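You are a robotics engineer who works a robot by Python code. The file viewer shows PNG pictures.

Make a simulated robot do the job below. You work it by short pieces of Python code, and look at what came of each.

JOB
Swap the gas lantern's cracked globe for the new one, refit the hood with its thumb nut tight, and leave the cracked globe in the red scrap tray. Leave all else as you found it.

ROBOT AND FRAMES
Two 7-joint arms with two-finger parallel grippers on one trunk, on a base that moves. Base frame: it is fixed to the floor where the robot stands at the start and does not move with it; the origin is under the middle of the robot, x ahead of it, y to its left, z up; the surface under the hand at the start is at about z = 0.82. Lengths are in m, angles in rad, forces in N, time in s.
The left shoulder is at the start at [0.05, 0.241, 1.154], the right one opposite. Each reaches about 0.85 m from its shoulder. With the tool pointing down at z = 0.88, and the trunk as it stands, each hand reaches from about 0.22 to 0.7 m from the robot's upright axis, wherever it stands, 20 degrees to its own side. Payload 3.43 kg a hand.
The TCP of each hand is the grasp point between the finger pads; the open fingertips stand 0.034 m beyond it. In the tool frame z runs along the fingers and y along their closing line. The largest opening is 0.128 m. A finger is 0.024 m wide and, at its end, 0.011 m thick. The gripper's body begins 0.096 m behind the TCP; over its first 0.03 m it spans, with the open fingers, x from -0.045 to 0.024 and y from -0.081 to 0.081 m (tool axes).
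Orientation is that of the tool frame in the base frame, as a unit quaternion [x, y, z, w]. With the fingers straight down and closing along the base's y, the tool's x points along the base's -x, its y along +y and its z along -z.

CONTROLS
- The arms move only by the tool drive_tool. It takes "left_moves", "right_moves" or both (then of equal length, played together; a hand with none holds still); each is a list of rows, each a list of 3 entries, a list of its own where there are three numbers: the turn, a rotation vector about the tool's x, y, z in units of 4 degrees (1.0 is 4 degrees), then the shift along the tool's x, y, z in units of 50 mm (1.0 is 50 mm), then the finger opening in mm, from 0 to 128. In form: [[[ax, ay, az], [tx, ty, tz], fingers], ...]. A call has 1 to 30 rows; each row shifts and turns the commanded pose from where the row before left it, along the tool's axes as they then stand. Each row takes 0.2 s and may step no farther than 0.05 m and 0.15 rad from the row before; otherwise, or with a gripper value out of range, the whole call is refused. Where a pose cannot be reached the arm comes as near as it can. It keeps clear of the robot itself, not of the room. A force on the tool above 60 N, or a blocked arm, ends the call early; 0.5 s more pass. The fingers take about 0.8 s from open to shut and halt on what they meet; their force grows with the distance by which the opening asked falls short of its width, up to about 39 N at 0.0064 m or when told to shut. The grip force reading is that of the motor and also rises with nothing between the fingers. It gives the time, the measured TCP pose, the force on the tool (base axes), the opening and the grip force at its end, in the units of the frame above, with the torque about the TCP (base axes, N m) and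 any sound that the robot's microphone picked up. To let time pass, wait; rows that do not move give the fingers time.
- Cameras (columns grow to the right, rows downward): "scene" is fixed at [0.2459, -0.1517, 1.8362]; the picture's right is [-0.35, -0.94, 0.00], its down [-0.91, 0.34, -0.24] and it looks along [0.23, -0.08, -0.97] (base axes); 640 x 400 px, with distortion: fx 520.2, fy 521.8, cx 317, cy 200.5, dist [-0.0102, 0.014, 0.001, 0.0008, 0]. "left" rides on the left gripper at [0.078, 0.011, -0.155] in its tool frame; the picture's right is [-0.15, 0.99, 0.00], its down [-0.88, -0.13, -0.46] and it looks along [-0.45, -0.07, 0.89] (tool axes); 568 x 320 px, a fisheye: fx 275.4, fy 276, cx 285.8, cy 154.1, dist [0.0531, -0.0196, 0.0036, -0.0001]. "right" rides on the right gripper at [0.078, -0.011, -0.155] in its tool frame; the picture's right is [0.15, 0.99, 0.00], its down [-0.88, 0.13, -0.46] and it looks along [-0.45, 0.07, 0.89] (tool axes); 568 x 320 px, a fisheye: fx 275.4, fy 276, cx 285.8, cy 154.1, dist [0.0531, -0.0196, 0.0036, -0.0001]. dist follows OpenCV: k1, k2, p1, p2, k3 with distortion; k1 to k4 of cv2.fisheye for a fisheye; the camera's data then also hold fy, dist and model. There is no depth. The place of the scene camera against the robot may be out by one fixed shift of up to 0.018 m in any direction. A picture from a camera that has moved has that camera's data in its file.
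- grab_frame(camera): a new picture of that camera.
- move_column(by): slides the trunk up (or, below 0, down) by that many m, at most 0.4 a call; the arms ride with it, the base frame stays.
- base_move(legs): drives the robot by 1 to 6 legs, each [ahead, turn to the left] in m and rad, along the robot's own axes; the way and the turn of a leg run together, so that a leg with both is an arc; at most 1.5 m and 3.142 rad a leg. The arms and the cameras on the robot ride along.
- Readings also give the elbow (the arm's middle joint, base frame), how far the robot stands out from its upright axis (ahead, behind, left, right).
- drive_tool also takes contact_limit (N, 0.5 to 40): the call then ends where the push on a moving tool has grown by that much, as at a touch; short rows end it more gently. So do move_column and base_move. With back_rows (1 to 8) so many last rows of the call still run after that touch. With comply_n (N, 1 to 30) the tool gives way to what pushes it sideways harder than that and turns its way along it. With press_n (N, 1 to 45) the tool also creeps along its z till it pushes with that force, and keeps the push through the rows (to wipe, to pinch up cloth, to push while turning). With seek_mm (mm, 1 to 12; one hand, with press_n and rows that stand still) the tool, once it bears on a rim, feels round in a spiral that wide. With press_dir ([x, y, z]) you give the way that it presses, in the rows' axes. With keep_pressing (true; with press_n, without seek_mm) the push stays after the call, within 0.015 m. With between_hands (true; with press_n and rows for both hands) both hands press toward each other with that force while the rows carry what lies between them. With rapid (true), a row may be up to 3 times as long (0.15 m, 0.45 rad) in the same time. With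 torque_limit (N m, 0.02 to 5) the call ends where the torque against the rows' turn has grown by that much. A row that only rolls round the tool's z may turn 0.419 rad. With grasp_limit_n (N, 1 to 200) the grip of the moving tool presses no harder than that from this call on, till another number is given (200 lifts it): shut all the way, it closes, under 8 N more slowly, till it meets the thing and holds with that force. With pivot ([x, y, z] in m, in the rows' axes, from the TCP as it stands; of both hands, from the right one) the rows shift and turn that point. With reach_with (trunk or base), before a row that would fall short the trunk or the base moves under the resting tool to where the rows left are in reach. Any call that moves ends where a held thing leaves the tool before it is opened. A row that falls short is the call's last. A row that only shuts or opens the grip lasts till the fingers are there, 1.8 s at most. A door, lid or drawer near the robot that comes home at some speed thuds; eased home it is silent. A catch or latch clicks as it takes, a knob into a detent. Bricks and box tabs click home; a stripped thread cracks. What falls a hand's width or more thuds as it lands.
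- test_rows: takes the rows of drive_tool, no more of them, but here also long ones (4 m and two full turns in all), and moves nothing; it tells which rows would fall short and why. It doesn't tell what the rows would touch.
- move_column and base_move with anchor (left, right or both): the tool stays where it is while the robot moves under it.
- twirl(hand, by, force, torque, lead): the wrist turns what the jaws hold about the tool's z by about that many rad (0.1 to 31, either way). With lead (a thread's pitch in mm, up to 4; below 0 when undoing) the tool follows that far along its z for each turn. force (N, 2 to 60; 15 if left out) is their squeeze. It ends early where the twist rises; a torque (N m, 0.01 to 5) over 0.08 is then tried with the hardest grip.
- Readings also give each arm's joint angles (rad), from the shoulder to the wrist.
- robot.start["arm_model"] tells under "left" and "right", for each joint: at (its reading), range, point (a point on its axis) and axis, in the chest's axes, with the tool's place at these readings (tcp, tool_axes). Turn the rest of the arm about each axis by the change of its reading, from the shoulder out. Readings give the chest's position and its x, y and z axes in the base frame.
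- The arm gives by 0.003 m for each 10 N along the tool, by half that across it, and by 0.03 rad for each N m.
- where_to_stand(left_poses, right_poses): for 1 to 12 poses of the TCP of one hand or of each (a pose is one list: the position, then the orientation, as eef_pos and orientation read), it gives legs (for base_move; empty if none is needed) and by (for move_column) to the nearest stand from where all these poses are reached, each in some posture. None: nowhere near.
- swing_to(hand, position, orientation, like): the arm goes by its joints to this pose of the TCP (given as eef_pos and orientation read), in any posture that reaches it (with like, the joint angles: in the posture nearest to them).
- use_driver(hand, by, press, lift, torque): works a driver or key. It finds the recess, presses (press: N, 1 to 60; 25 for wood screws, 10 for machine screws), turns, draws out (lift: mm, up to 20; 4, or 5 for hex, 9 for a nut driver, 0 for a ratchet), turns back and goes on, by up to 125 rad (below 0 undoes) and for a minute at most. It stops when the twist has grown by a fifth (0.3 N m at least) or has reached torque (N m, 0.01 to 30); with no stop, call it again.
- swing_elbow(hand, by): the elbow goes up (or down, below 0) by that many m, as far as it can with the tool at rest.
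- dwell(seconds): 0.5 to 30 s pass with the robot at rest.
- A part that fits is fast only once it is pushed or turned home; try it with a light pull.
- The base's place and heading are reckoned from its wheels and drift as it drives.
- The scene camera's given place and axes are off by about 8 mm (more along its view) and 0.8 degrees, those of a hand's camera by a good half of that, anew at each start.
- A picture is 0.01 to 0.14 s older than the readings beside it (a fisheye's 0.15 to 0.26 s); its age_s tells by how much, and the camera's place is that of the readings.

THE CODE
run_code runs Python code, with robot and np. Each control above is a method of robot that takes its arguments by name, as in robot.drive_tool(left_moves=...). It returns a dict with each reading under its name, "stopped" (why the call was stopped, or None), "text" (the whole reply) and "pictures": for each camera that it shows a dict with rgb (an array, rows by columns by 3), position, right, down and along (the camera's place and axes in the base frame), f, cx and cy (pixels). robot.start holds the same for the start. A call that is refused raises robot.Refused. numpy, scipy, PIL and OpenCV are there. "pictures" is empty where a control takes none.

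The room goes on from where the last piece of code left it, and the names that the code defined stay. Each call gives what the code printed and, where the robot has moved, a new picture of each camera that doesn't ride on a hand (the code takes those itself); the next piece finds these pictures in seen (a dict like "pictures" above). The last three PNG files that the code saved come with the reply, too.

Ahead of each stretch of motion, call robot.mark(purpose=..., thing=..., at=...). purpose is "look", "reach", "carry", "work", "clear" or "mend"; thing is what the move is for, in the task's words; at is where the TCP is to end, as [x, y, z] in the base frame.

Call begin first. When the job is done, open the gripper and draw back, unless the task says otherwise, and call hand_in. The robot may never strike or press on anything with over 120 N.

Request:
begin()

```text
The code runs in /workdir/runs/start0.
t: 0.0
left_eef_pos: [0.3045, -0.0144, 1.2115]
left_orientation: [-0.001, 1.0, -0.002, 0.0]
left_contact_force: [0.4, -1.0, 0.5]
left_wrist_torque: [-0.03, -0.01, 0.02]
left_finger_gap: 0.1283
left_grasp_force: 0.0
left_joint angles: [2.155, 0.127, -1.241, 1.543, -0.96, 1.93, -1.51]
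left_elbow: [0.3044, 0.2622, 1.3315]
right_eef_pos: [0.3298, -0.2909, 1.2321]
right_orientation: [0.001, 1.0, -0.001, 0.0]
right_contact_force: [0.1, -0.1, 0.5]
right_wrist_torque: [0.03, 0.01, 0.0]
right_finger_gap: 0.1281
right_grasp_force: 0.2
right_joint angles: [-0.082, 2.382, 0.656, 1.742, -0.656, 1.799, -2.539]
right_elbow: [0.0834, -0.4494, 1.3847]
trunk travel left (down, up): [-0.325, 0.076]
robot x, y, heading: [0.0012, -0.0017, 0.002]
stands out: [0.377, 0.28, 0.323, 0.521]
chest position: [-0.0002, -0.0002, 1.1541]
chest axes: [[1.0, 0.0, 0.0], [0.0, 1.0, 0.0], [0.0, 0.0, 1.0]]
at 0 s; pictures: scene
```

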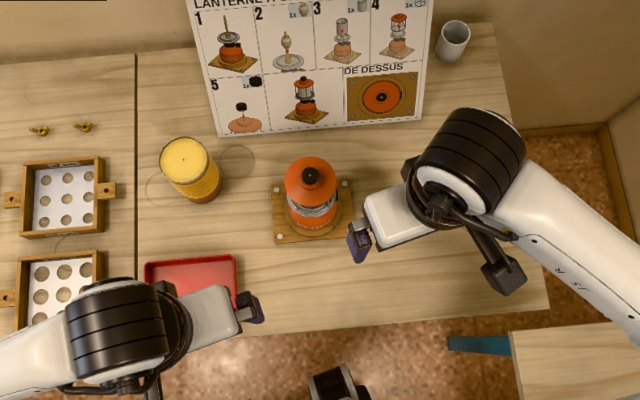

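```python
from PIL import Image
import cv2, json
print(robot.start.keys())
print(robot.start['arm_model'])
def save(p,name,s=2):
    im=Image.fromarray(p['rgb']); im=im.resize((int(im.width*s),int(im.height*s)),Image.LANCZOS); im.save(name)
P={}
for c in ['scene','left','right']:
    r=robot.grab_frame(camera=c)
    p=r['pictures'][c]; P[c]=p
    print(c,{k:v for k,v in p.items() if k!='rgb'})
    save(p,c+'.png',2.5)
```

```text
dict_keys(['stopped', 'text', 't', 'left_eef_pos', 'left_orientation', 'left_contact_force', 'left_wrist_torque', 'left_finger_gap', 'left_grasp_force', 'left_joint angles', 'left_elbow', 'right_eef_pos', 'right_orientation', 'right_contact_force', 'right_wrist_torque', 'right_finger_gap', 'right_grasp_force', 'right_joint angles', 'right_elbow', 'trunk travel left (down, up)', 'robot x, y, heading', 'stands out', 'chest position', 'chest axes', 'pictures', 'arm_model'])
{'left': {'at': [2.15548, 0.12776, -1.24006, 1.54339, -0.95906, 1.92964, -1.51006], 'range': [[-1.15192, 2.96706], [-0.40143, 2.56563], [-2.56563, 2.56563], [0.03491, 2.51327], [-2.86234, 2.86234], [-2.00713, 2.00713], [-3.00197, 3.00197]], 'point': [[0.05, 0.1768, 0.0], [0.05, 0.2412, 0.0], [0.1269, 0.253, 0.0509], [0.3048, 0.2619, 0.1765], [0.316, 0.1753, 0.221], [0.3046, -0.0153, 0.2929], [0.3046, -0.0154, 0.2379]], 'axis': [[0.0, -1.0, 0.0], [-0.552, 0.0, 0.8339], [-0.8271, -0.1274, -0.5475], [0.5566, -0.3221, -0.7658], [0.0561, 0.9343, -0.3521], [0.9982, -0.0597, 0.0007], [-0.0007, 0.001, 1.0]], 'slides': [False, False, False, False, False, False, False], 'tcp': [0.3047, -0.0156, 0.0569], 'tool_axes': [[-1.0, -0.0011, -0.0007], [-0.0011, 1.0, -0.001], [0.0007, -0.001, -1.0]]}, 'right': {'at': [-0.08168, 2.3822, 0.65572, 1.74131, -0.65537, 1.79874, -2.53893], 'range': [[-1.15192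, 2.96706], [-0.40143, 2.56563], [-2.56563, 2.56563], [0.03491, 2.51327], [-2.86234, 2.86234], [-2.00713, 2.00713], [-3.00197, 3.00197]], 'point': [[0.05, -0.1767, 0.0], [0.05, -0.2411, 0.0], [0.0555, -0.3052, 0.0672], [0.0848, -0.4457, 0.2312], [0.1658, -0.4048, 0.2683], [0.3295, -0.292, 0.3144], [0.3295, -0.292, 0.2594]], 'axis': [[0.0, -1.0, 0.0], [-0.9967, 0.0, 0.0816], [0.0592, -0.6885, 0.7228], [-0.5631, 0.5749, 0.5937], [0.8022, 0.5526, 0.2259], [-0.5673, 0.8235, -0.0001], [0.0, -0.0002, -1.0]], 'slides': [False, False, False, False, False, False, False], 'tcp': [0.3295, -0.2921, 0.0784], 'tool_axes': [[-1.0, -0.0005, 0.0], [-0.0005, 1.0, -0.0002], [0.0, -0.0002, -1.0]]}}
scene {'position': array([ 0.2459, -0.1517,  1.8362]), 'right': array([-0.3494, -0.937 ,  0.    ]), 'down': array([-0.9094,  0.3392, -0.2406]), 'along': array([ 0.2255, -0.0841, -0.9706]), 'f': 520.2, 'cx': 317.0, 'cy': 200.5, 'fy': 521.8, 'dist': array([-0.0102,  0.014 ,  0.001 ,  0.0008,  0.    ]), 'model': 'radial', 'age_s': 0.073}
left {'position': array([ 0.2271, -0.0031,  1.3642]), 'right': array([ 0.1443,  0.9895, -0.0011]), 'down': array([ 0.8812, -0.128 ,  0.4551]), 'along': array([ 0.4502, -0.0666, -0.8905]), 'f': 275.4, 'cx': 285.8, 'cy': 154.1, 'fy': 276.0, 'dist': array([ 0.0531, -0.0196,  0.0036, -0.0001]), 'model': 'fisheye', 'age_s': 0.156}
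right {'position': array([ 0.2514, -0.3027,  1.3886]), 'right': array([-0.1463,  0.9892, -0.0014]), 'down': array([0.8803, 0.1309, 0.4559]), 'along': array([ 0.4512,  0.0655, -0.89  ]), 'f': 275.4, 'cx': 285.8, 'cy': 154.1, 'fy': 276.0, 'dist': array([ 0.0531, -0.0196,  0.0036, -0.0001]), 'model': 'fisheye', 'age_s': 0.245}
at 0 s; pictures: scene.png, left.png, right.png
```

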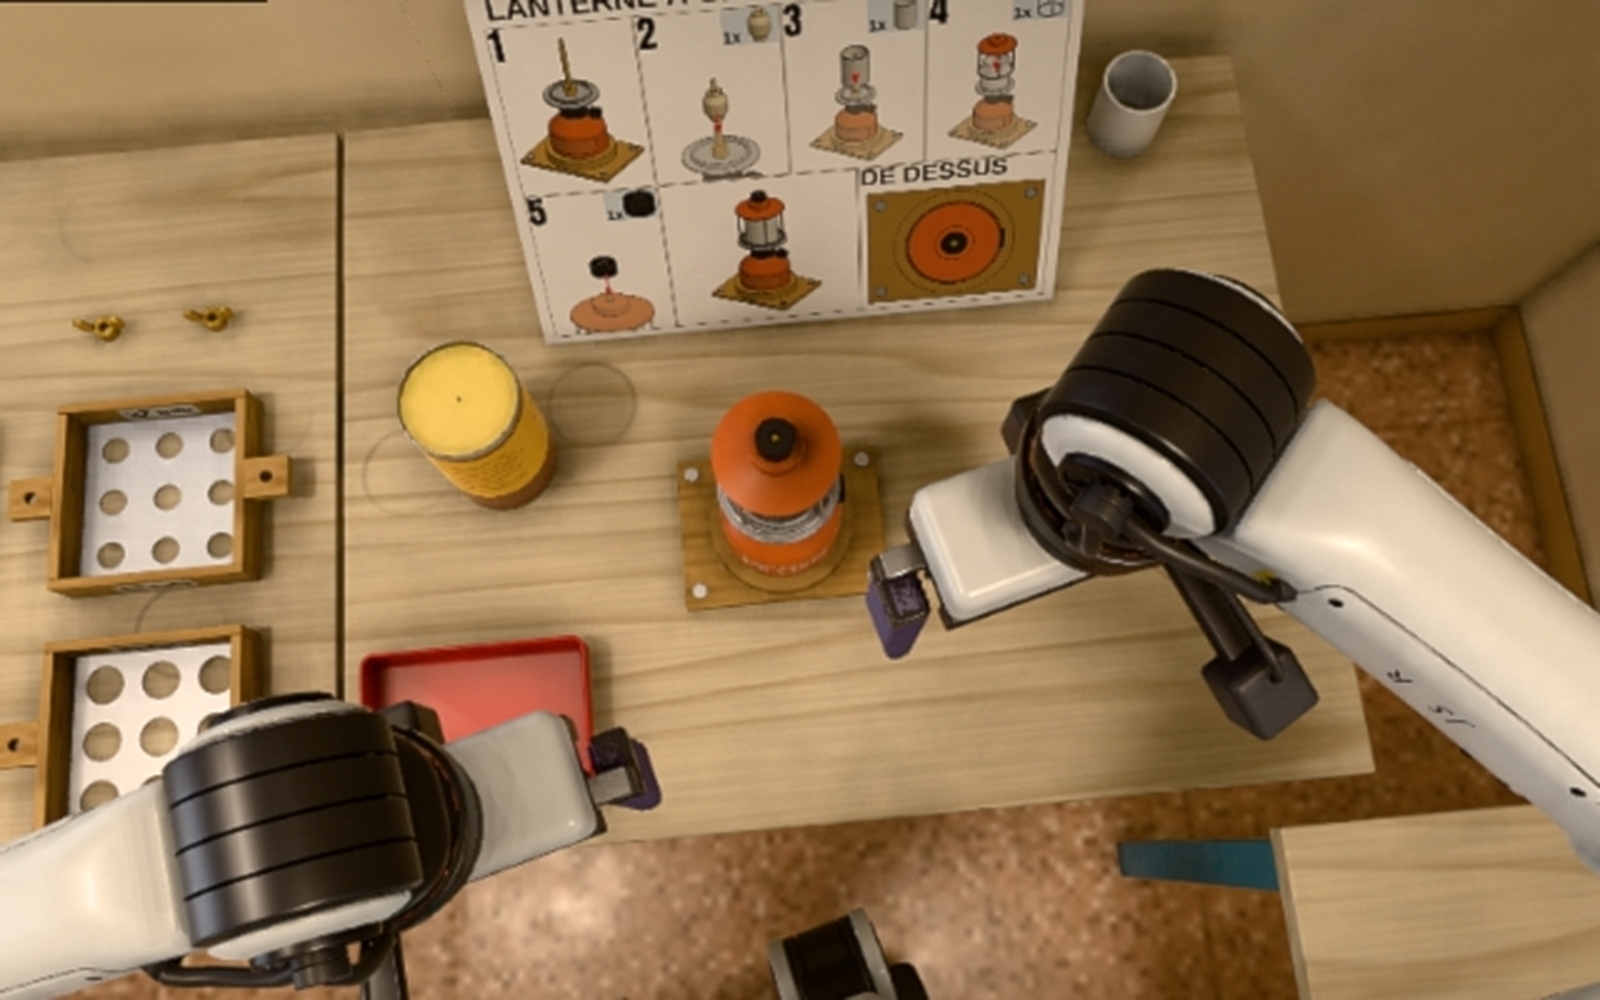

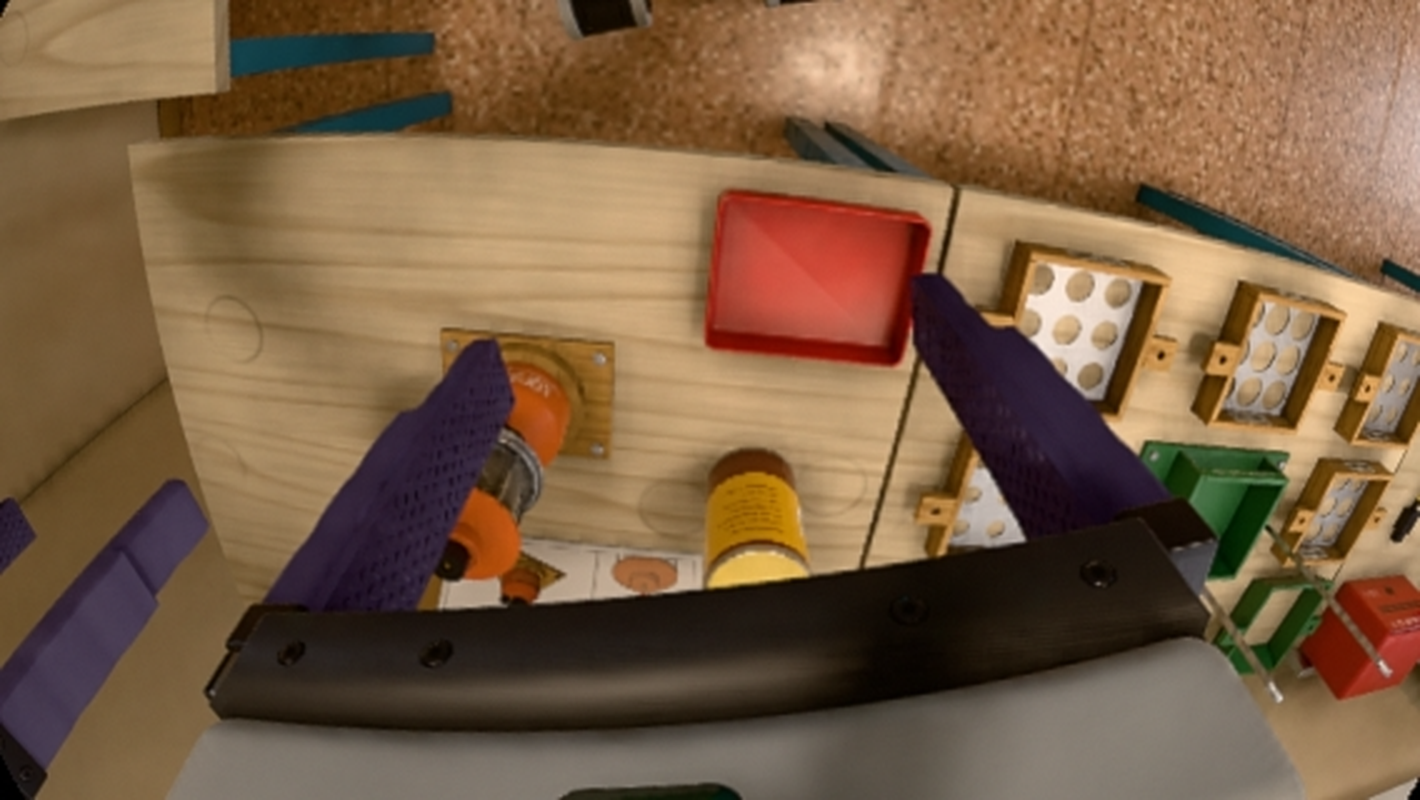

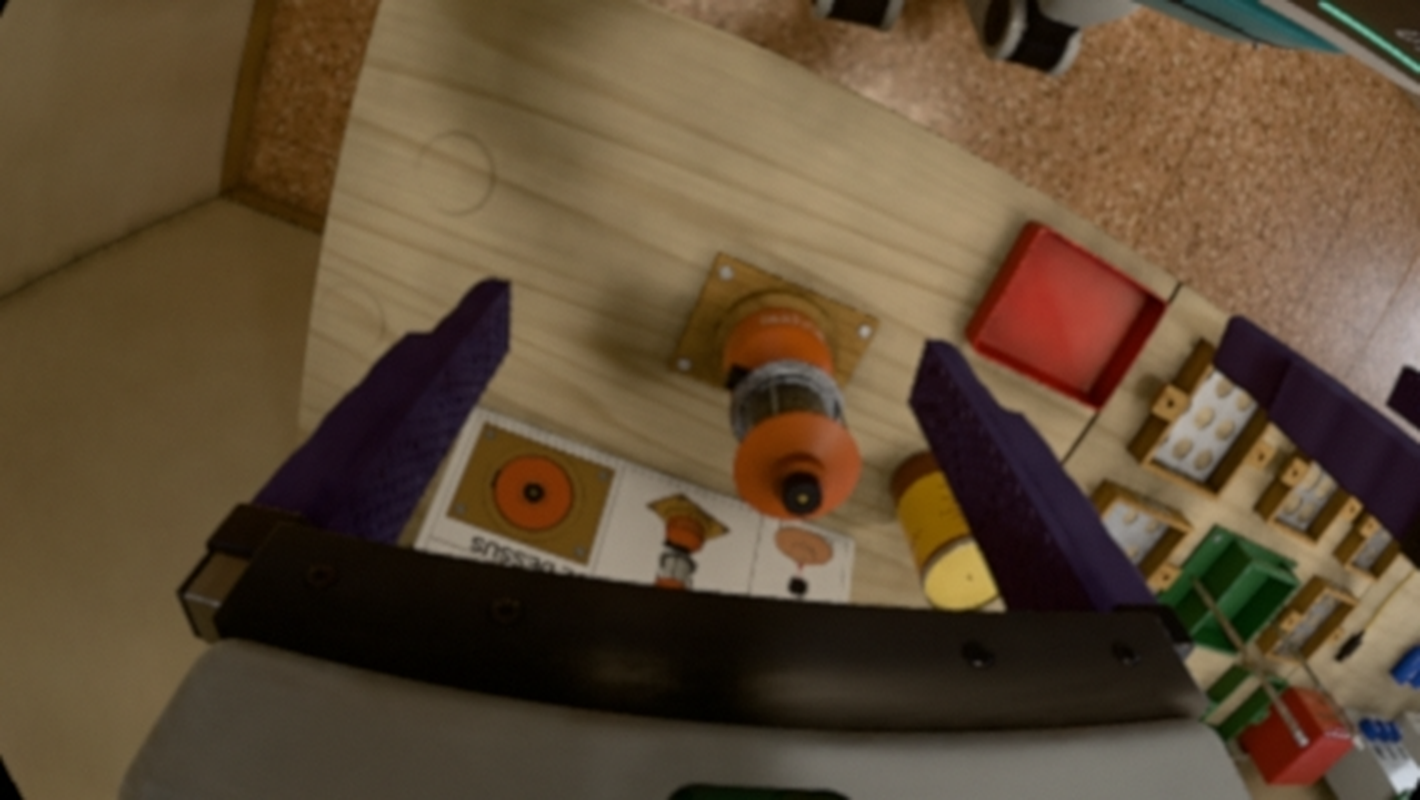

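```python
from scipy.spatial.transform import Rotation as R
def crop(p,box,name,s=6):
    im=Image.fromarray(p['rgb']).crop(box); im=im.resize((int(im.width*s),int(im.height*s)),Image.BICUBIC); im.save(name)
def avg(c,n=8):
    ps=[robot.grab_frame(camera=c)['pictures'][c] for _ in range(n)]
    p=dict(ps[-1]); p['rgb']=np.clip(np.mean([q['rgb'].astype(float) for q in ps],0)+0.5,0,255).astype(np.uint8); return p
def ray(p,u,v):
    K=np.array([[p['f'],0,p['cx']],[0,p['fy'],p['cy']],[0,0,1.]])
    pt=np.array([[[u,v]]],float)
    if p['model']=='fisheye': x=cv2.fisheye.undistortPoints(pt,K,np.array(p['dist'],float))[0,0]
    else: x=cv2.undistortPoints(pt,K,np.array(p['dist'],float))[0,0]
    d=x[0]*p['right']+x[1]*p['down']+p['along']; return d/np.linalg.norm(d)
def onz(p,u,v,z):
    d=ray(p,u,v); o=p['position']; return o+d*(z-o[2])/d[2]
def proj(p,X):
    X=np.atleast_2d(X)-p['position']
    M=np.array([p['right'],p['down'],p['along']]); c=X@M.T
    K=np.array([[p['f'],0,p['cx']],[0,p['fy'],p['cy']],[0,0,1.]])
    if p['model']=='fisheye': uv=cv2.fisheye.projectPoints(c.reshape(-1,1,3),np.zeros(3),np.zeros(3),K,np.array(p['dist'],float))[0]
    else: uv=cv2.projectPoints(c.reshape(-1,1,3),np.zeros(3),np.zeros(3),K,np.array(p['dist'],float))[0]
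    return uv.reshape(-1,2)
def tri(obs):
    A=np.zeros((3,3));b=np.zeros(3)
    for p,u,v in obs:
        d=ray(p,u,v);M=np.eye(3)-np.outer(d,d);A+=M;b+=M@p['position']
    X=np.linalg.solve(A,b)
    return X,[np.round(proj(p,X)[0]-[u,v],1) for p,u,v in obs]
for c in P: P[c]=avg(c)
P0=dict(P)
crop(P['scene'],(180,0,490,145),'a.png',5)
crop(P['scene'],(255,140,375,260),'b.png',8)
crop(P['right'],(255,90,375,220),'c.png',8)
```

```text
at 0 s; pictures: a.png, b.png, c.png
```

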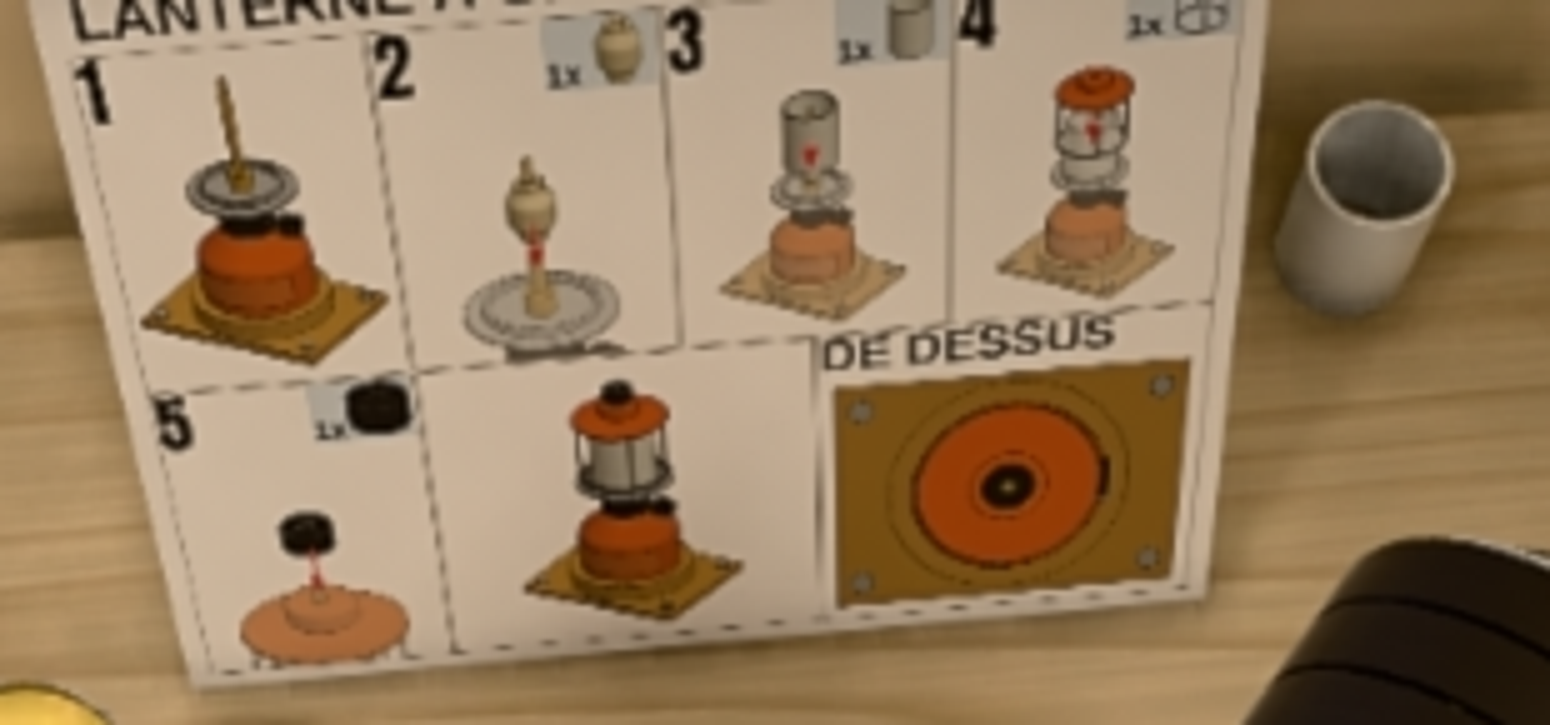

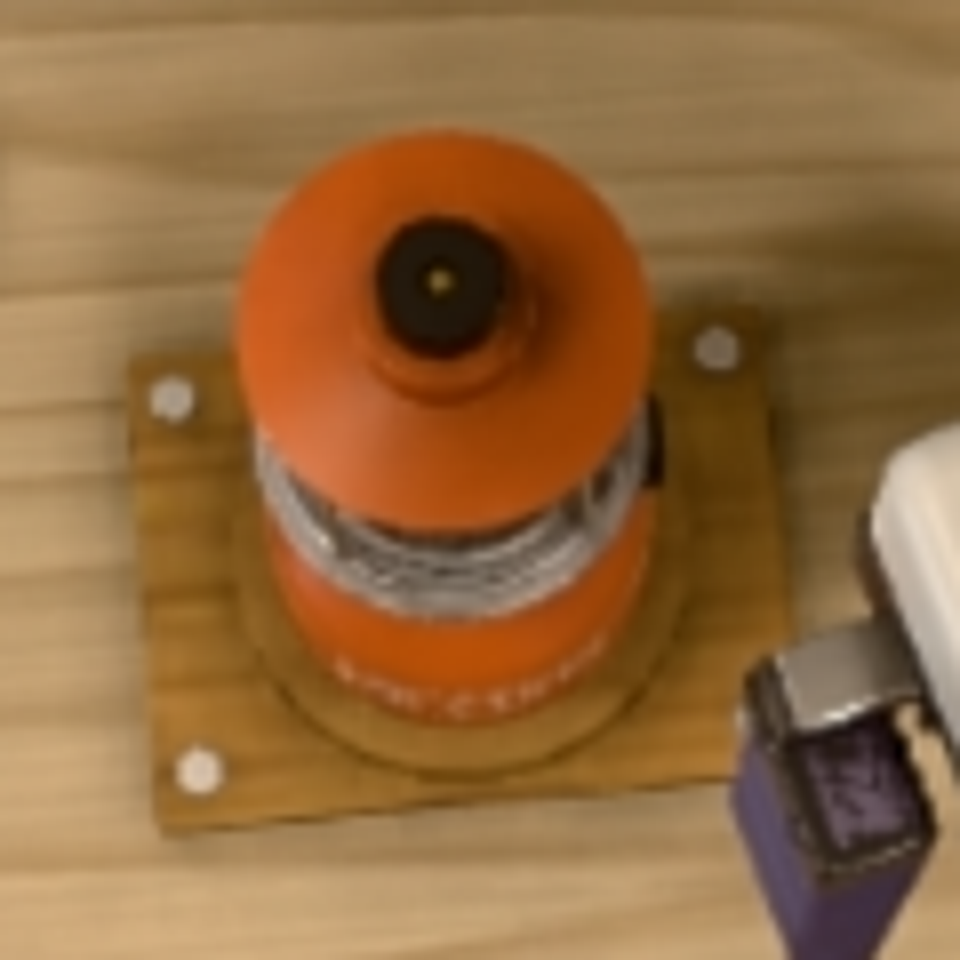

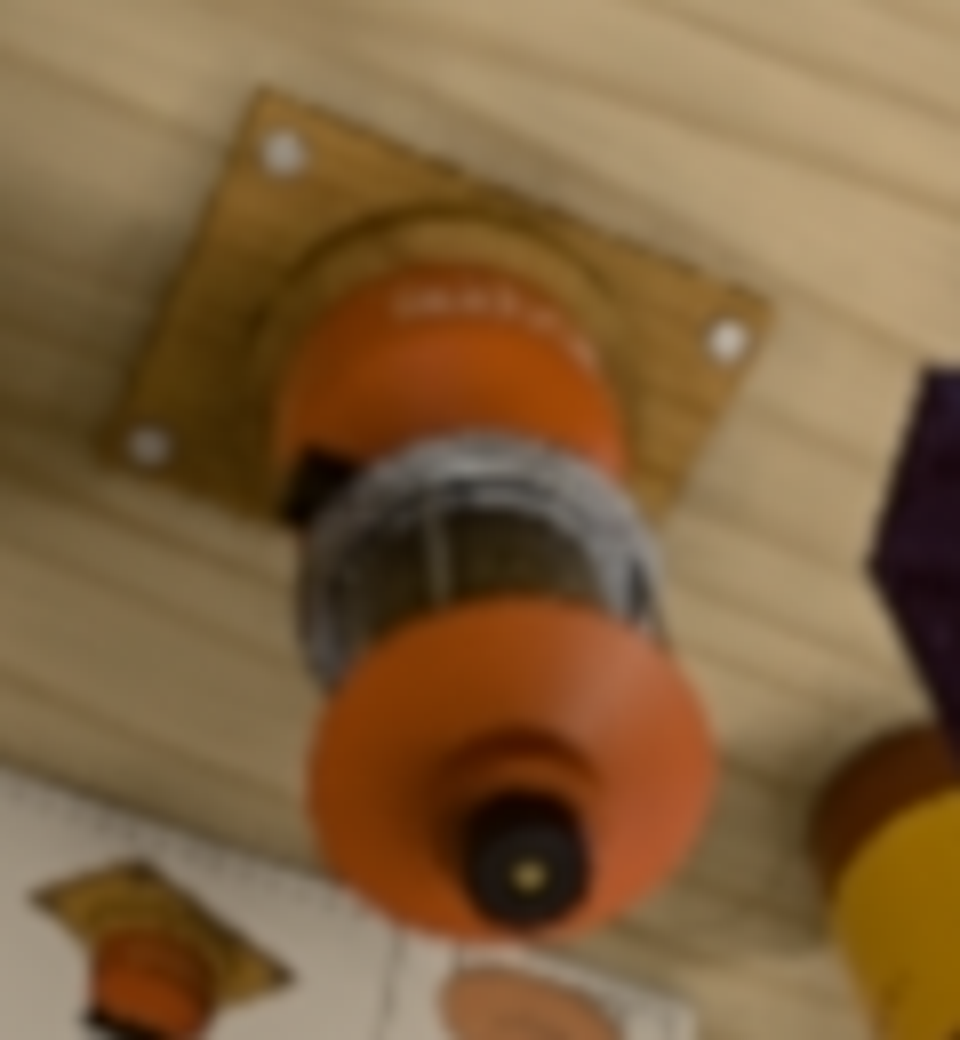

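```python
crop(P['left'],(160,120,270,250),'a.png',8)
crop(P['left'],(265,60,395,160),'b.png',8)
crop(P['right'],(370,75,490,180),'c.png',8)
S,L,Rr=P['scene'],P['left'],P['right']
def c2(box,s,x,y): return (box[0]+(x+.5)/s-.5, box[1]+(y+.5)/s-.5)
bs=(255,140);br=(255,90)
print('rod',tri([(S,*c2(bs,8,439,280)),(Rr,*c2(br,8,528,875))]))
print('screw near-left',tri([(S,*c2(bs,8,199,771)),(Rr,*c2(br,8,727,340))]))
print('screw far-right',tri([(S,*c2(bs,8,716,349)),(Rr,*c2(br,8,148,445))]))
```

```text
rod (array([ 0.46332916, -0.22192028,  1.08647717]), [array([ 0.8, -1.5]), array([ 1.5, -1. ])])
screw near-left (array([ 0.4357276 , -0.14932005,  0.87897289]), [array([ 0.9, -4. ]), array([ 2.5, -2.8])])
screw far-right (array([ 0.47570322, -0.29235551,  0.91204255]), [array([ 0.8, -1.3]), array([ 1.3, -0.8])])
at 0 s; pictures: a.png, b.png, c.png
```

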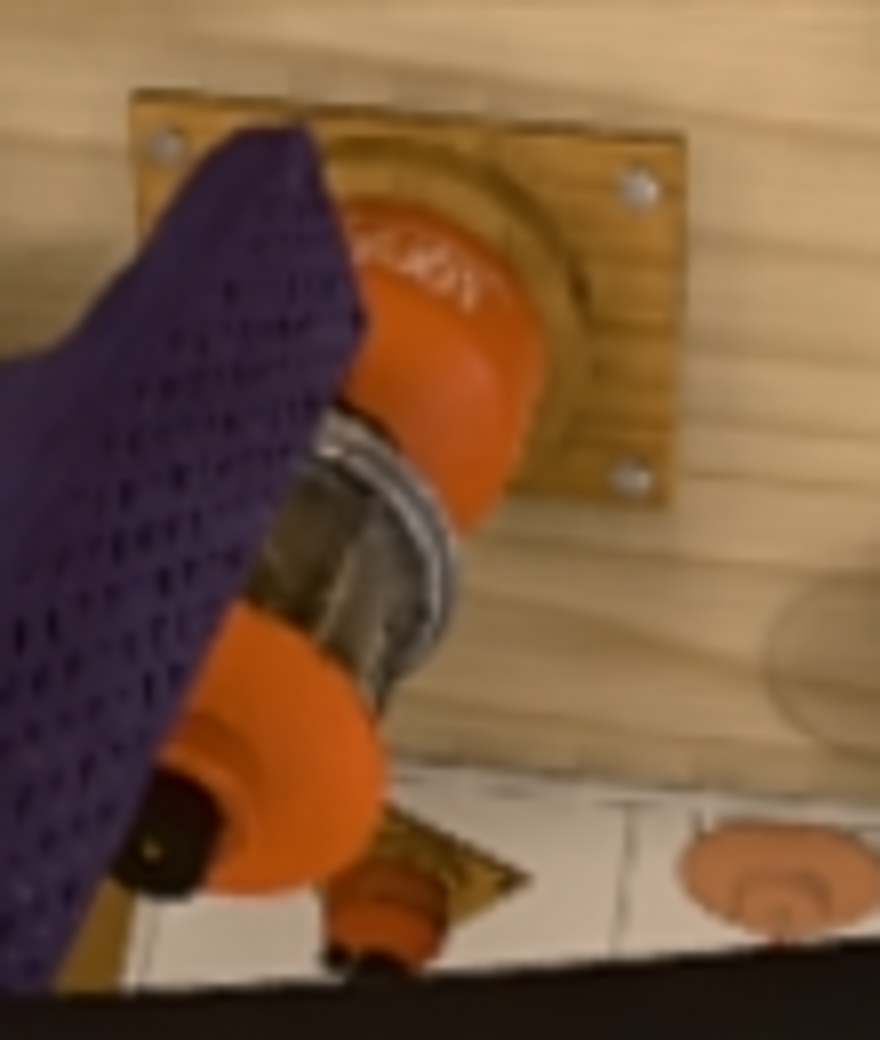

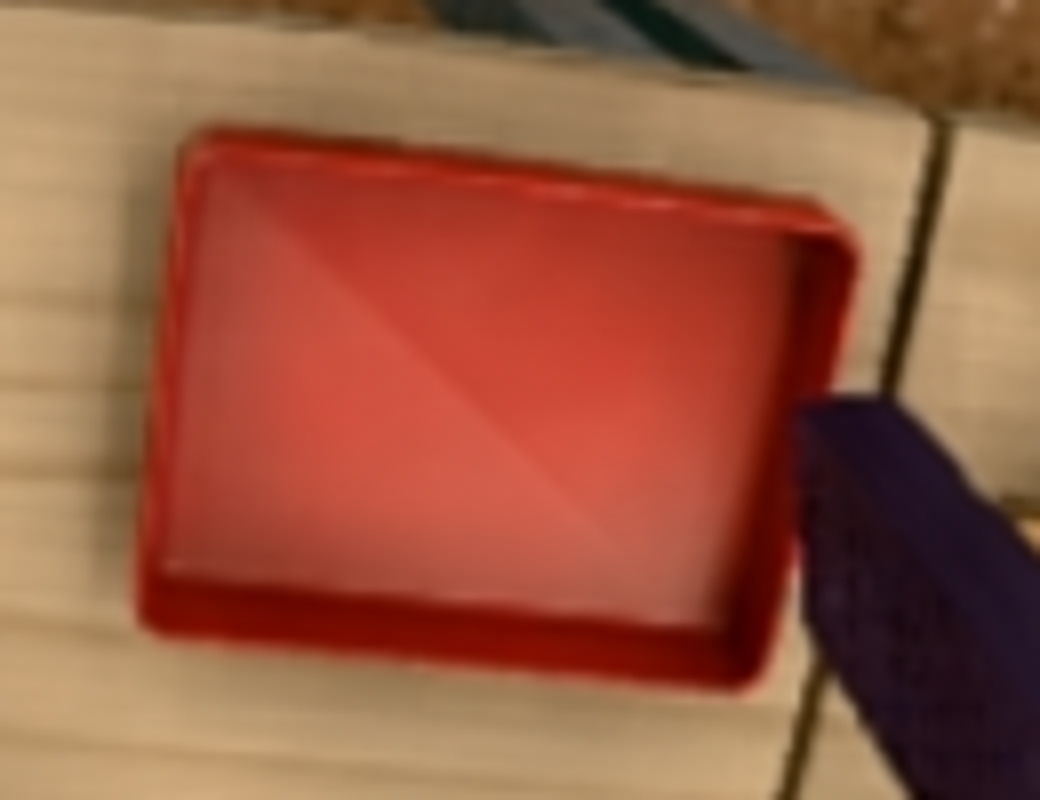

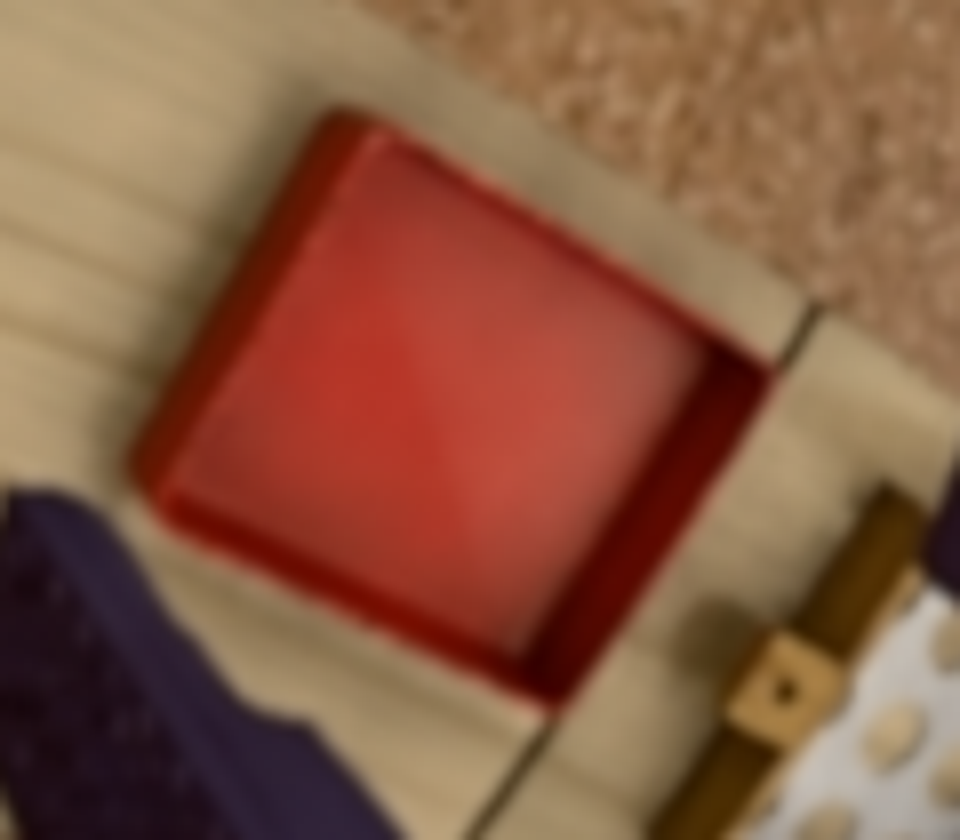

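```python
bl=(160,120); bl2=(265,60); br2=(370,75)
def full(x,y): return ((x+.5)/2.5-.5,(y+.5)/2.5-.5)
pts={
'rod':{'scene':c2(bs,8,439,280),'right':c2(br,8,528,875),'left':c2(bl,8,151,850)},
'sNL':{'scene':c2(bs,8,199,771),'right':c2(br,8,727,340),'left':c2(bl,8,638,188)},
'sFL':{'scene':c2(bs,8,172,398),'left':c2(bl,8,631,479)},
'sFR':{'scene':c2(bs,8,716,349),'right':c2(br,8,148,445)},
'sNR':{'right':c2(br,8,284,153),'left':c2(bl,8,166,147)},
'seam':{'right':c2(br2,8,818,308),'left':c2(bl2,8,942,120)},
'trayFR':{'scene':full(584,638),'right':c2(br2,8,165,515),'left':c2(bl2,8,148,630)},
'trayFL':{'scene':full(364,660),'right':c2(br2,8,553,708),'left':c2(bl2,8,752,686)},
'corner':{'scene':full(1374,771),'left':full(129,146)},
'tab':{'scene':full(13,745),'left':full(1160,353)},
'tab2':{'scene':full(267,477),'left':full(936,510)},
'candle':{'scene':full(459,399),'right':full(969,577)},
}
for k,o in pts.items():
    print(k,tri([(P[c],*uv) for c,uv in o.items()]))
    if 'left' in o and 'right' in o: print('   LR',tri([(P[c],*o[c]) for c in ['left','right']]))
```

```text
rod (array([ 0.47872803, -0.21655816,  1.05795475]), [array([-5.6, -3.9]), array([ 0.7, -3.7]), array([-4.8, -1.1])])
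   LR (array([ 0.48934728, -0.21450169,  1.0504186 ]), [array([0.2, 0.8]), array([ 0. , -0.8])])
sNL (array([ 0.4474242 , -0.14104493,  0.84324379]), [array([-3.9, -4.8]), array([ 1.5, -3.5]), array([-3.1, -1. ])])
   LR (array([ 0.45922979, -0.13861442,  0.82858402]), [array([0.2, 0.9]), array([ 0.1, -0.9])])
sFL (array([ 0.53265632, -0.16338953,  0.84195693]), [array([-4.1, -1.7]), array([-3.2, -2.2])])
sFR (array([ 0.47570322, -0.29235551,  0.91204255]), [array([ 0.8, -1.3]), array([ 1.3, -0.8])])
sNR (array([ 0.42588   , -0.26848467,  0.82860528]), [array([ 0. , -0.5]), array([0.2, 0.5])])
   LR (array([ 0.42588   , -0.26848467,  0.82860528]), [array([0.2, 0.5]), array([ 0. , -0.5])])
seam (array([0.3552631 , 0.1781072 , 0.81872168]), [array([ 0.2, -1.6]), array([0.3, 2. ])])
   LR (array([0.3552631 , 0.1781072 , 0.81872168]), [array([0.3, 2. ]), array([ 0.2, -1.6])])
trayFR (array([ 0.43782189, -0.04740355,  0.87056727]), [array([-4.5, -4.4]), array([ 1.6, -3. ]), array([-3.9, -1.3])])
   LR (array([ 0.44977774, -0.04143113,  0.85480129]), [array([0.1, 0.6]), array([ 0. , -0.5])])
trayFL (array([0.481009  , 0.10768478, 0.86037401]), [array([-0.9, -5.1]), array([ 2.4, -2.7]), array([-1.4, -0.8])])
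   LR (array([0.49329643, 0.11437101, 0.84550813]), [array([0.2, 1. ]), array([ 0. , -0.9])])
corner (array([ 0.14363831, -0.59103488,  0.79830417]), [array([-4.4, -8.6]), array([-2.2, -6.3])])
tab (array([0.50151387, 0.36305103, 0.86743511]), [array([ 1.5, -1.4]), array([ 1.3, -0.7])])
tab2 (array([0.62945276, 0.13944595, 0.87432651]), [array([-1.6,  0.3]), array([-1.2, -0.1])])
candle (array([ 0.59583788, -0.03793474,  0.98532439]), [array([ 0.9, -2.4]), array([ 1.6, -1.4])])
at 0 s; pictures: none, as the robot has not moved
```

```python
from scipy.optimize import least_squares
CAL={c:np.zeros(6) for c in ['scene','left','right']}
def corr(p,c,x=None):
    x=CAL[c] if x is None else x
    M=np.array([p['right'],p['down'],p['along']]).T
    U,_,Vt=np.linalg.svd(M); M=U@Vt
    M2=M@R.from_rotvec(x[3:]).as_matrix()
    q=dict(p); q['position']=p['position']+M@x[:3]; q['right'],q['down'],q['along']=M2.T; return q
OBS=[]  # (name,cam,pic,u,v,sigma)
for k,o in pts.items():
    for c,uv in o.items(): OBS.append((k,c,P0[c],uv[0],uv[1],0.4 if k[0]=='s' and k!='seam' or k=='rod' else 1.0))
def BA(extra=None,verbose=True):
    names=sorted({o[0] for o in OBS}); cams=['scene','left','right']
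    X0=[tri([(corr(p,c),u,v) for n,c,p,u,v,s in OBS if n==k])[0] for k in names]
    def res(x):
        C={c:x[6*i:6*i+6] for i,c in enumerate(cams)}; X=dict(zip(names,x[18:].reshape(-1,3)))
        r=[]
        for n,c,p,u,v,s in OBS: r+=list((proj(corr(p,c,C[c]),X[n])[0]-[u,v])/s)
        r+=list(C['scene'][:3]/0.011)+list(C['scene'][3:]/0.010)
        for c in ['left','right']: r+=list(C[c][:3]/0.003)+list(C[c][3:]/0.006)
        zs=[X[k][2] for k in ['sNL','sFL','sFR','sNR']]; r+=list((np.array(zs)-np.mean(zs))/0.0005)
        r+=[(X['seam'][2]-X['corner'][2])/0.002,(X['trayFR'][2]-X['trayFL'][2])/0.002]
        if extra: r+=extra(X,C)
        return np.array(r)
    s=least_squares(res,np.concatenate([CAL[c] for c in cams]+X0),x_scale=0.01,loss='soft_l1',f_scale=2)
    for i,c in enumerate(cams): CAL[c]=s.x[6*i:6*i+6]
    X=dict(zip(names,s.x[18:].reshape(-1,3)))
    if verbose:
        print('cost',s.cost,{c:np.round(CAL[c],4) for c in cams})
        for k in names: print(k,np.round(X[k],4),[tuple(np.round(proj(corr(p,c),X[n])[0]-[u,v],1)) for n,c,p,u,v,s_ in OBS if n==k])
    return X
np.set_printoptions(suppress=True,precision=4,legacy='1.25')
X=BA()
Sc=corr(S,'scene')
ba=(180,0)
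zt=0.82
print('globe bottom front',onz(Sc,*c2(ba,5,1337,315),zt))
for z in [0.88,0.89,0.9,0.91,0.92]:
    a=onz(Sc,*c2(ba,5,1305,160),z);b=onz(Sc,*c2(ba,5,1453,160),z)
    print(z,onz(Sc,*c2(ba,5,1379,160),z),np.linalg.norm(a-b))
for nm,uv in dict(sheetL=full(548,343),sheetR=full(1054,298),tabFR=full(1228,57),tabNR=full(1374,771),tabFar=full(340,134)).items(): print(nm,onz(Sc,*uv,zt))
for z in [1.0,1.01,1.02]:
    a=onz(Sc,*c2(bs,8,237,330),z);b=onz(Sc,*c2(bs,8,654,330),z); print('hood',z,(a+b)/2,np.linalg.norm(a-b))
a=onz(Sc,*c2(bs,8,375,280),1.05);b=onz(Sc,*c2(bs,8,507,280),1.05); print('nut',np.linalg.norm(a-b))
a=onz(Sc,*c2(bs,8,362,320),1.03);b=onz(Sc,*c2(bs,8,530,320),1.03); print('boss',np.linalg.norm(a-b))
```

```text
cost 7.797568328265304 {'scene': array([-0.0077, -0.0046,  0.0176,  0.011 , -0.0064, -0.0087]), 'left': array([ 0.0013,  0.0005, -0.001 , -0.0005, -0.0014,  0.0054]), 'right': array([-0.0014, -0.0011, -0.0003,  0.0029,  0.0002, -0.0028])}
candle [ 0.6179 -0.0256  0.9593] [(0.0, -0.0), (0.0, -0.0)]
corner [ 0.1574 -0.5765  0.8097] [(-0.3, -0.6), (-0.5, -0.9)]
rod [ 0.4891 -0.2156  1.049 ] [(-0.0, 0.1), (-0.1, 0.0), (-0.0, 0.0)]
sFL [ 0.5505 -0.1629  0.8242] [(0.0, 0.1), (0.0, 0.1)]
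sFR [ 0.5164 -0.2947  0.8242] [(0.1, -0.0), (0.1, 0.0)]
sNL [ 0.4595 -0.1391  0.8242] [(0.1, -0.0), (0.0, -0.1), (0.2, 0.1)]
sNR [ 0.4257 -0.2702  0.8242] [(-0.0, 0.0), (0.0, -0.0)]
seam [0.3558 0.1825 0.8098] [(-0.1, -0.6), (0.2, 0.4)]
tab [0.5203 0.3795 0.8423] [(0.0, -0.0), (0.0, -0.0)]
tab2 [0.6547 0.1496 0.8475] [(-0.2, 0.1), (-0.3, -0.0)]
trayFL [0.4911 0.1141 0.8476] [(0.4, -0.3), (1.0, 0.4), (-0.1, -0.2)]
trayFR [ 0.4508 -0.0428  0.8481] [(-1.6, 0.2), (-1.1, 0.1), (-0.7, -0.6)]
globe bottom front [ 0.6929 -0.5957  0.82  ]
0.88 [ 0.7253 -0.6129  0.88  ] 0.06030443428749545
0.89 [ 0.7203 -0.608   0.89  ] 0.059663035312817025
0.9 [ 0.7154 -0.603   0.9   ] 0.059021636338138804
0.91 [ 0.7104 -0.5981  0.91  ] 0.05838023736346031
0.92 [ 0.7054 -0.5931  0.92  ] 0.057738838388782125
sheetL [ 0.6978 -0.0882  0.82  ]
sheetR [ 0.5925 -0.4941  0.82  ]
tabFR [ 0.7493 -0.7243  0.82  ]
tabNR [ 0.1572 -0.5722  0.82  ]
tabFar [0.9428 0.024  0.82  ]
hood 1.0 [ 0.4934 -0.2177  1.    ] 0.08577891385240533
hood 1.01 [ 0.4905 -0.2168  1.01  ] 0.08473308665885447
hood 1.02 [ 0.4876 -0.216   1.02  ] 0.08368725946530359
nut 0.02557883250270983
boss 0.03331475950987979
at 0 s; pictures: none, as the robot has not moved
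```

```python
ST=dict(robot.start)
def upd(r,show=True):
    global ST
    ST.update({k:v for k,v in r.items() if k not in('pictures',)})
    if show: print(r['text'])
    return r
def pose(h): return np.array(ST[h+'_eef_pos'],float),R.from_quat(ST[h+'_orientation'])
DOWN=R.from_quat([0,1,0,0])
def ori(yaw=0,tilt=0):
    # yaw (deg, about base z) of the direction the fingers lean toward; tilt (deg) from straight down
    return R.from_euler('z',yaw,degrees=True)*R.from_euler('y',-tilt,degrees=True)*DOWN
def rows_from(p0,R0,seq):
    out=[]
    for p,Rn,g in seq:
        out.append([list(map(float,(R0.inv()*Rn).as_rotvec()/np.radians(4))),list(map(float,R0.inv().apply(p-p0)/0.05)),float(np.clip(g,0,128))]); p0,R0=p,Rn
    return out
def path(p0,R0,g0,wps,v=0.04,w=0.12,n=None,blend=0.03,ease=True):
    # wps: [(pos,Rot,grip)], corners rounded, eased ends
    Ps=[np.array(p0,float)]+[np.array(a[0],float) for a in wps]; Rs=[R0]+[a[1] for a in wps]; Gs=[g0]+[a[2] for a in wps]
    d=[max(np.linalg.norm(Ps[i+1]-Ps[i])/v,(Rs[i].inv()*Rs[i+1]).magnitude()/w,1e-6) for i in range(len(wps))]
    T=np.concatenate([[0],np.cumsum(d)])
    def raw(t):
        t=np.clip(t,0,T[-1]); i=min(np.searchsorted(T,t,side='right')-1,len(d)-1); a=(t-T[i])/d[i]
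        return Ps[i]+a*(Ps[i+1]-Ps[i]),Rs[i]*R.from_rotvec(a*(Rs[i].inv()*Rs[i+1]).as_rotvec()),Gs[i]+a*(Gs[i+1]-Gs[i])
    def sm(t):
        b=min(blend/v,t,T[-1]-t); q=[raw(t+s*b) for s in np.linspace(-1,1,7)]
        return np.mean([a[0] for a in q],0),R.concatenate([a[1] for a in q]).mean(),raw(t)[2]
    N=n or max(1,int(np.ceil(T[-1]+(1.2 if ease else 0))))
    wt=np.ones(N)
    if ease and N>=3: wt[0]=0.55; wt[-1]=0.4
    ts=np.cumsum(wt)/wt.sum()*T[-1]
    return [sm(t) for t in ts]
GR={'left':128.,'right':128.}
def mk(h,wps,**k):
    p0,R0=pose(h); return rows_from(p0,R0,path(p0,R0,GR[h],wps,**k))
def go(h,wps,drive={},show=False,**k):
    rows=mk(h,wps,**k); r=upd(robot.drive_tool(**{h+'_moves':rows},**drive),show); GR[h]=rows[-1][2]
    if not show: rep(h,r,wps[-1])
    return r
def rep(h,r,wp=None):
    p,Q=pose(h)
    print(h,'t',r['t'],'stop',r['stopped'],'pos',p,'F',r[h+'_contact_force'],'T',r[h+'_wrist_torque'],'gap',r[h+'_finger_gap'],'grip',r[h+'_grasp_force'],'\n   q',r[h+'_joint angles'],'elbow',r[h+'_elbow'],'chest',r['chest position'], ('err mm',np.round((p-wp[0])*1e3,1),'deg',np.round(np.degrees((Q*wp[1].inv()).as_rotvec()),2)) if wp else '')
    for l in r['text'].split('\n'):
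        if not l.startswith(('left_','right_','t:','trunk','robot x','stands','chest')): print('   >',l)
def test(h,wps):
    p0,R0=pose(h); print(robot.test_rows(**{h+'_moves':rows_from(p0,R0,[(np.array(a[0],float),a[1],a[2]) for a in wps])})['text'])
print(ori(0,45).as_matrix())
AX=np.array([0.4891,-0.2156])
def at(z,xy=None): xy=AX if xy is None else xy; return np.array([xy[0],xy[1],z])
test('right',[(at(1.14),ori(0,0),60),(at(1.07),ori(0,0),60),(at(1.20),ori(0,0),60),([0.36,-0.38,1.0],ori(0,0),60),([0.36,-0.38,0.85],ori(0,0),60)])
for tilt in [40,50,60]:
    print('tilt',tilt)
    test('right',[([0.55,-0.5,1.05],ori(-25,tilt),90),([0.705,-0.60,0.885],ori(-25,tilt),90),([0.6,-0.52,1.0],ori(-25,tilt),90),(at(1.13),ori(0,tilt),90),(at(0.99),ori(0,tilt),90)])
for tilt in [20,30,45]:
    print('left tilt',tilt)
    test('left',[(at(1.13),ori(-45,tilt),90),(at(1.0),ori(-45,tilt),90),(at(1.14),ori(-45,tilt),90),([0.41,0.05,1.0],ori(-30,tilt),90),([0.41,0.05,0.89],ori(-30,tilt),90)])
```

```text
[[-0.7071  0.      0.7071]
 [ 0.      1.      0.    ]
 [-0.7071  0.     -0.7071]]
right hand would fall short: row 3 (row 3: joint 2, 6 at its end (1 is at the shoulder); short by 0.011 m and 0.0 rad; another posture of the arm reaches the last pose; with reach_with the robot looks for a place from which the rows are in reach)
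tilt 40
right hand would fall short: row 2 (row 2: joint 1 at its end (1 is at the shoulder); short by 0.047 m and 0.0 rad; another posture of the arm reaches the last pose; with reach_with the robot looks for a place from which the rows are in reach)
tilt 50
right hand would fall short: row 2 (row 2: joint 1, 2 at its end (1 is at the shoulder); short by 0.037 m and 0.0 rad; another posture of the arm reaches the last pose; with reach_with the robot looks for a place from which the rows are in reach)
tilt 60
right hand would fall short: row 2 (row 2: joint 1, 5 at its end (1 is at the shoulder); short by 0.047 m and 0.0 rad; another posture of the arm reaches the last pose; with reach_with the robot looks for a place from which the rows are in reach)
left tilt 20
left hand would fall short: row 1, 2, 3 (row 1: the arm would meet the robot's body; short by 0.052 m and 0.157 rad; another posture of the arm reaches the last pose; with reach_with the robot looks for a place from which the rows are in reach)
left tilt 30
every row is in reach
left tilt 45
every row is in reach
at 0 s; pictures: scene
```

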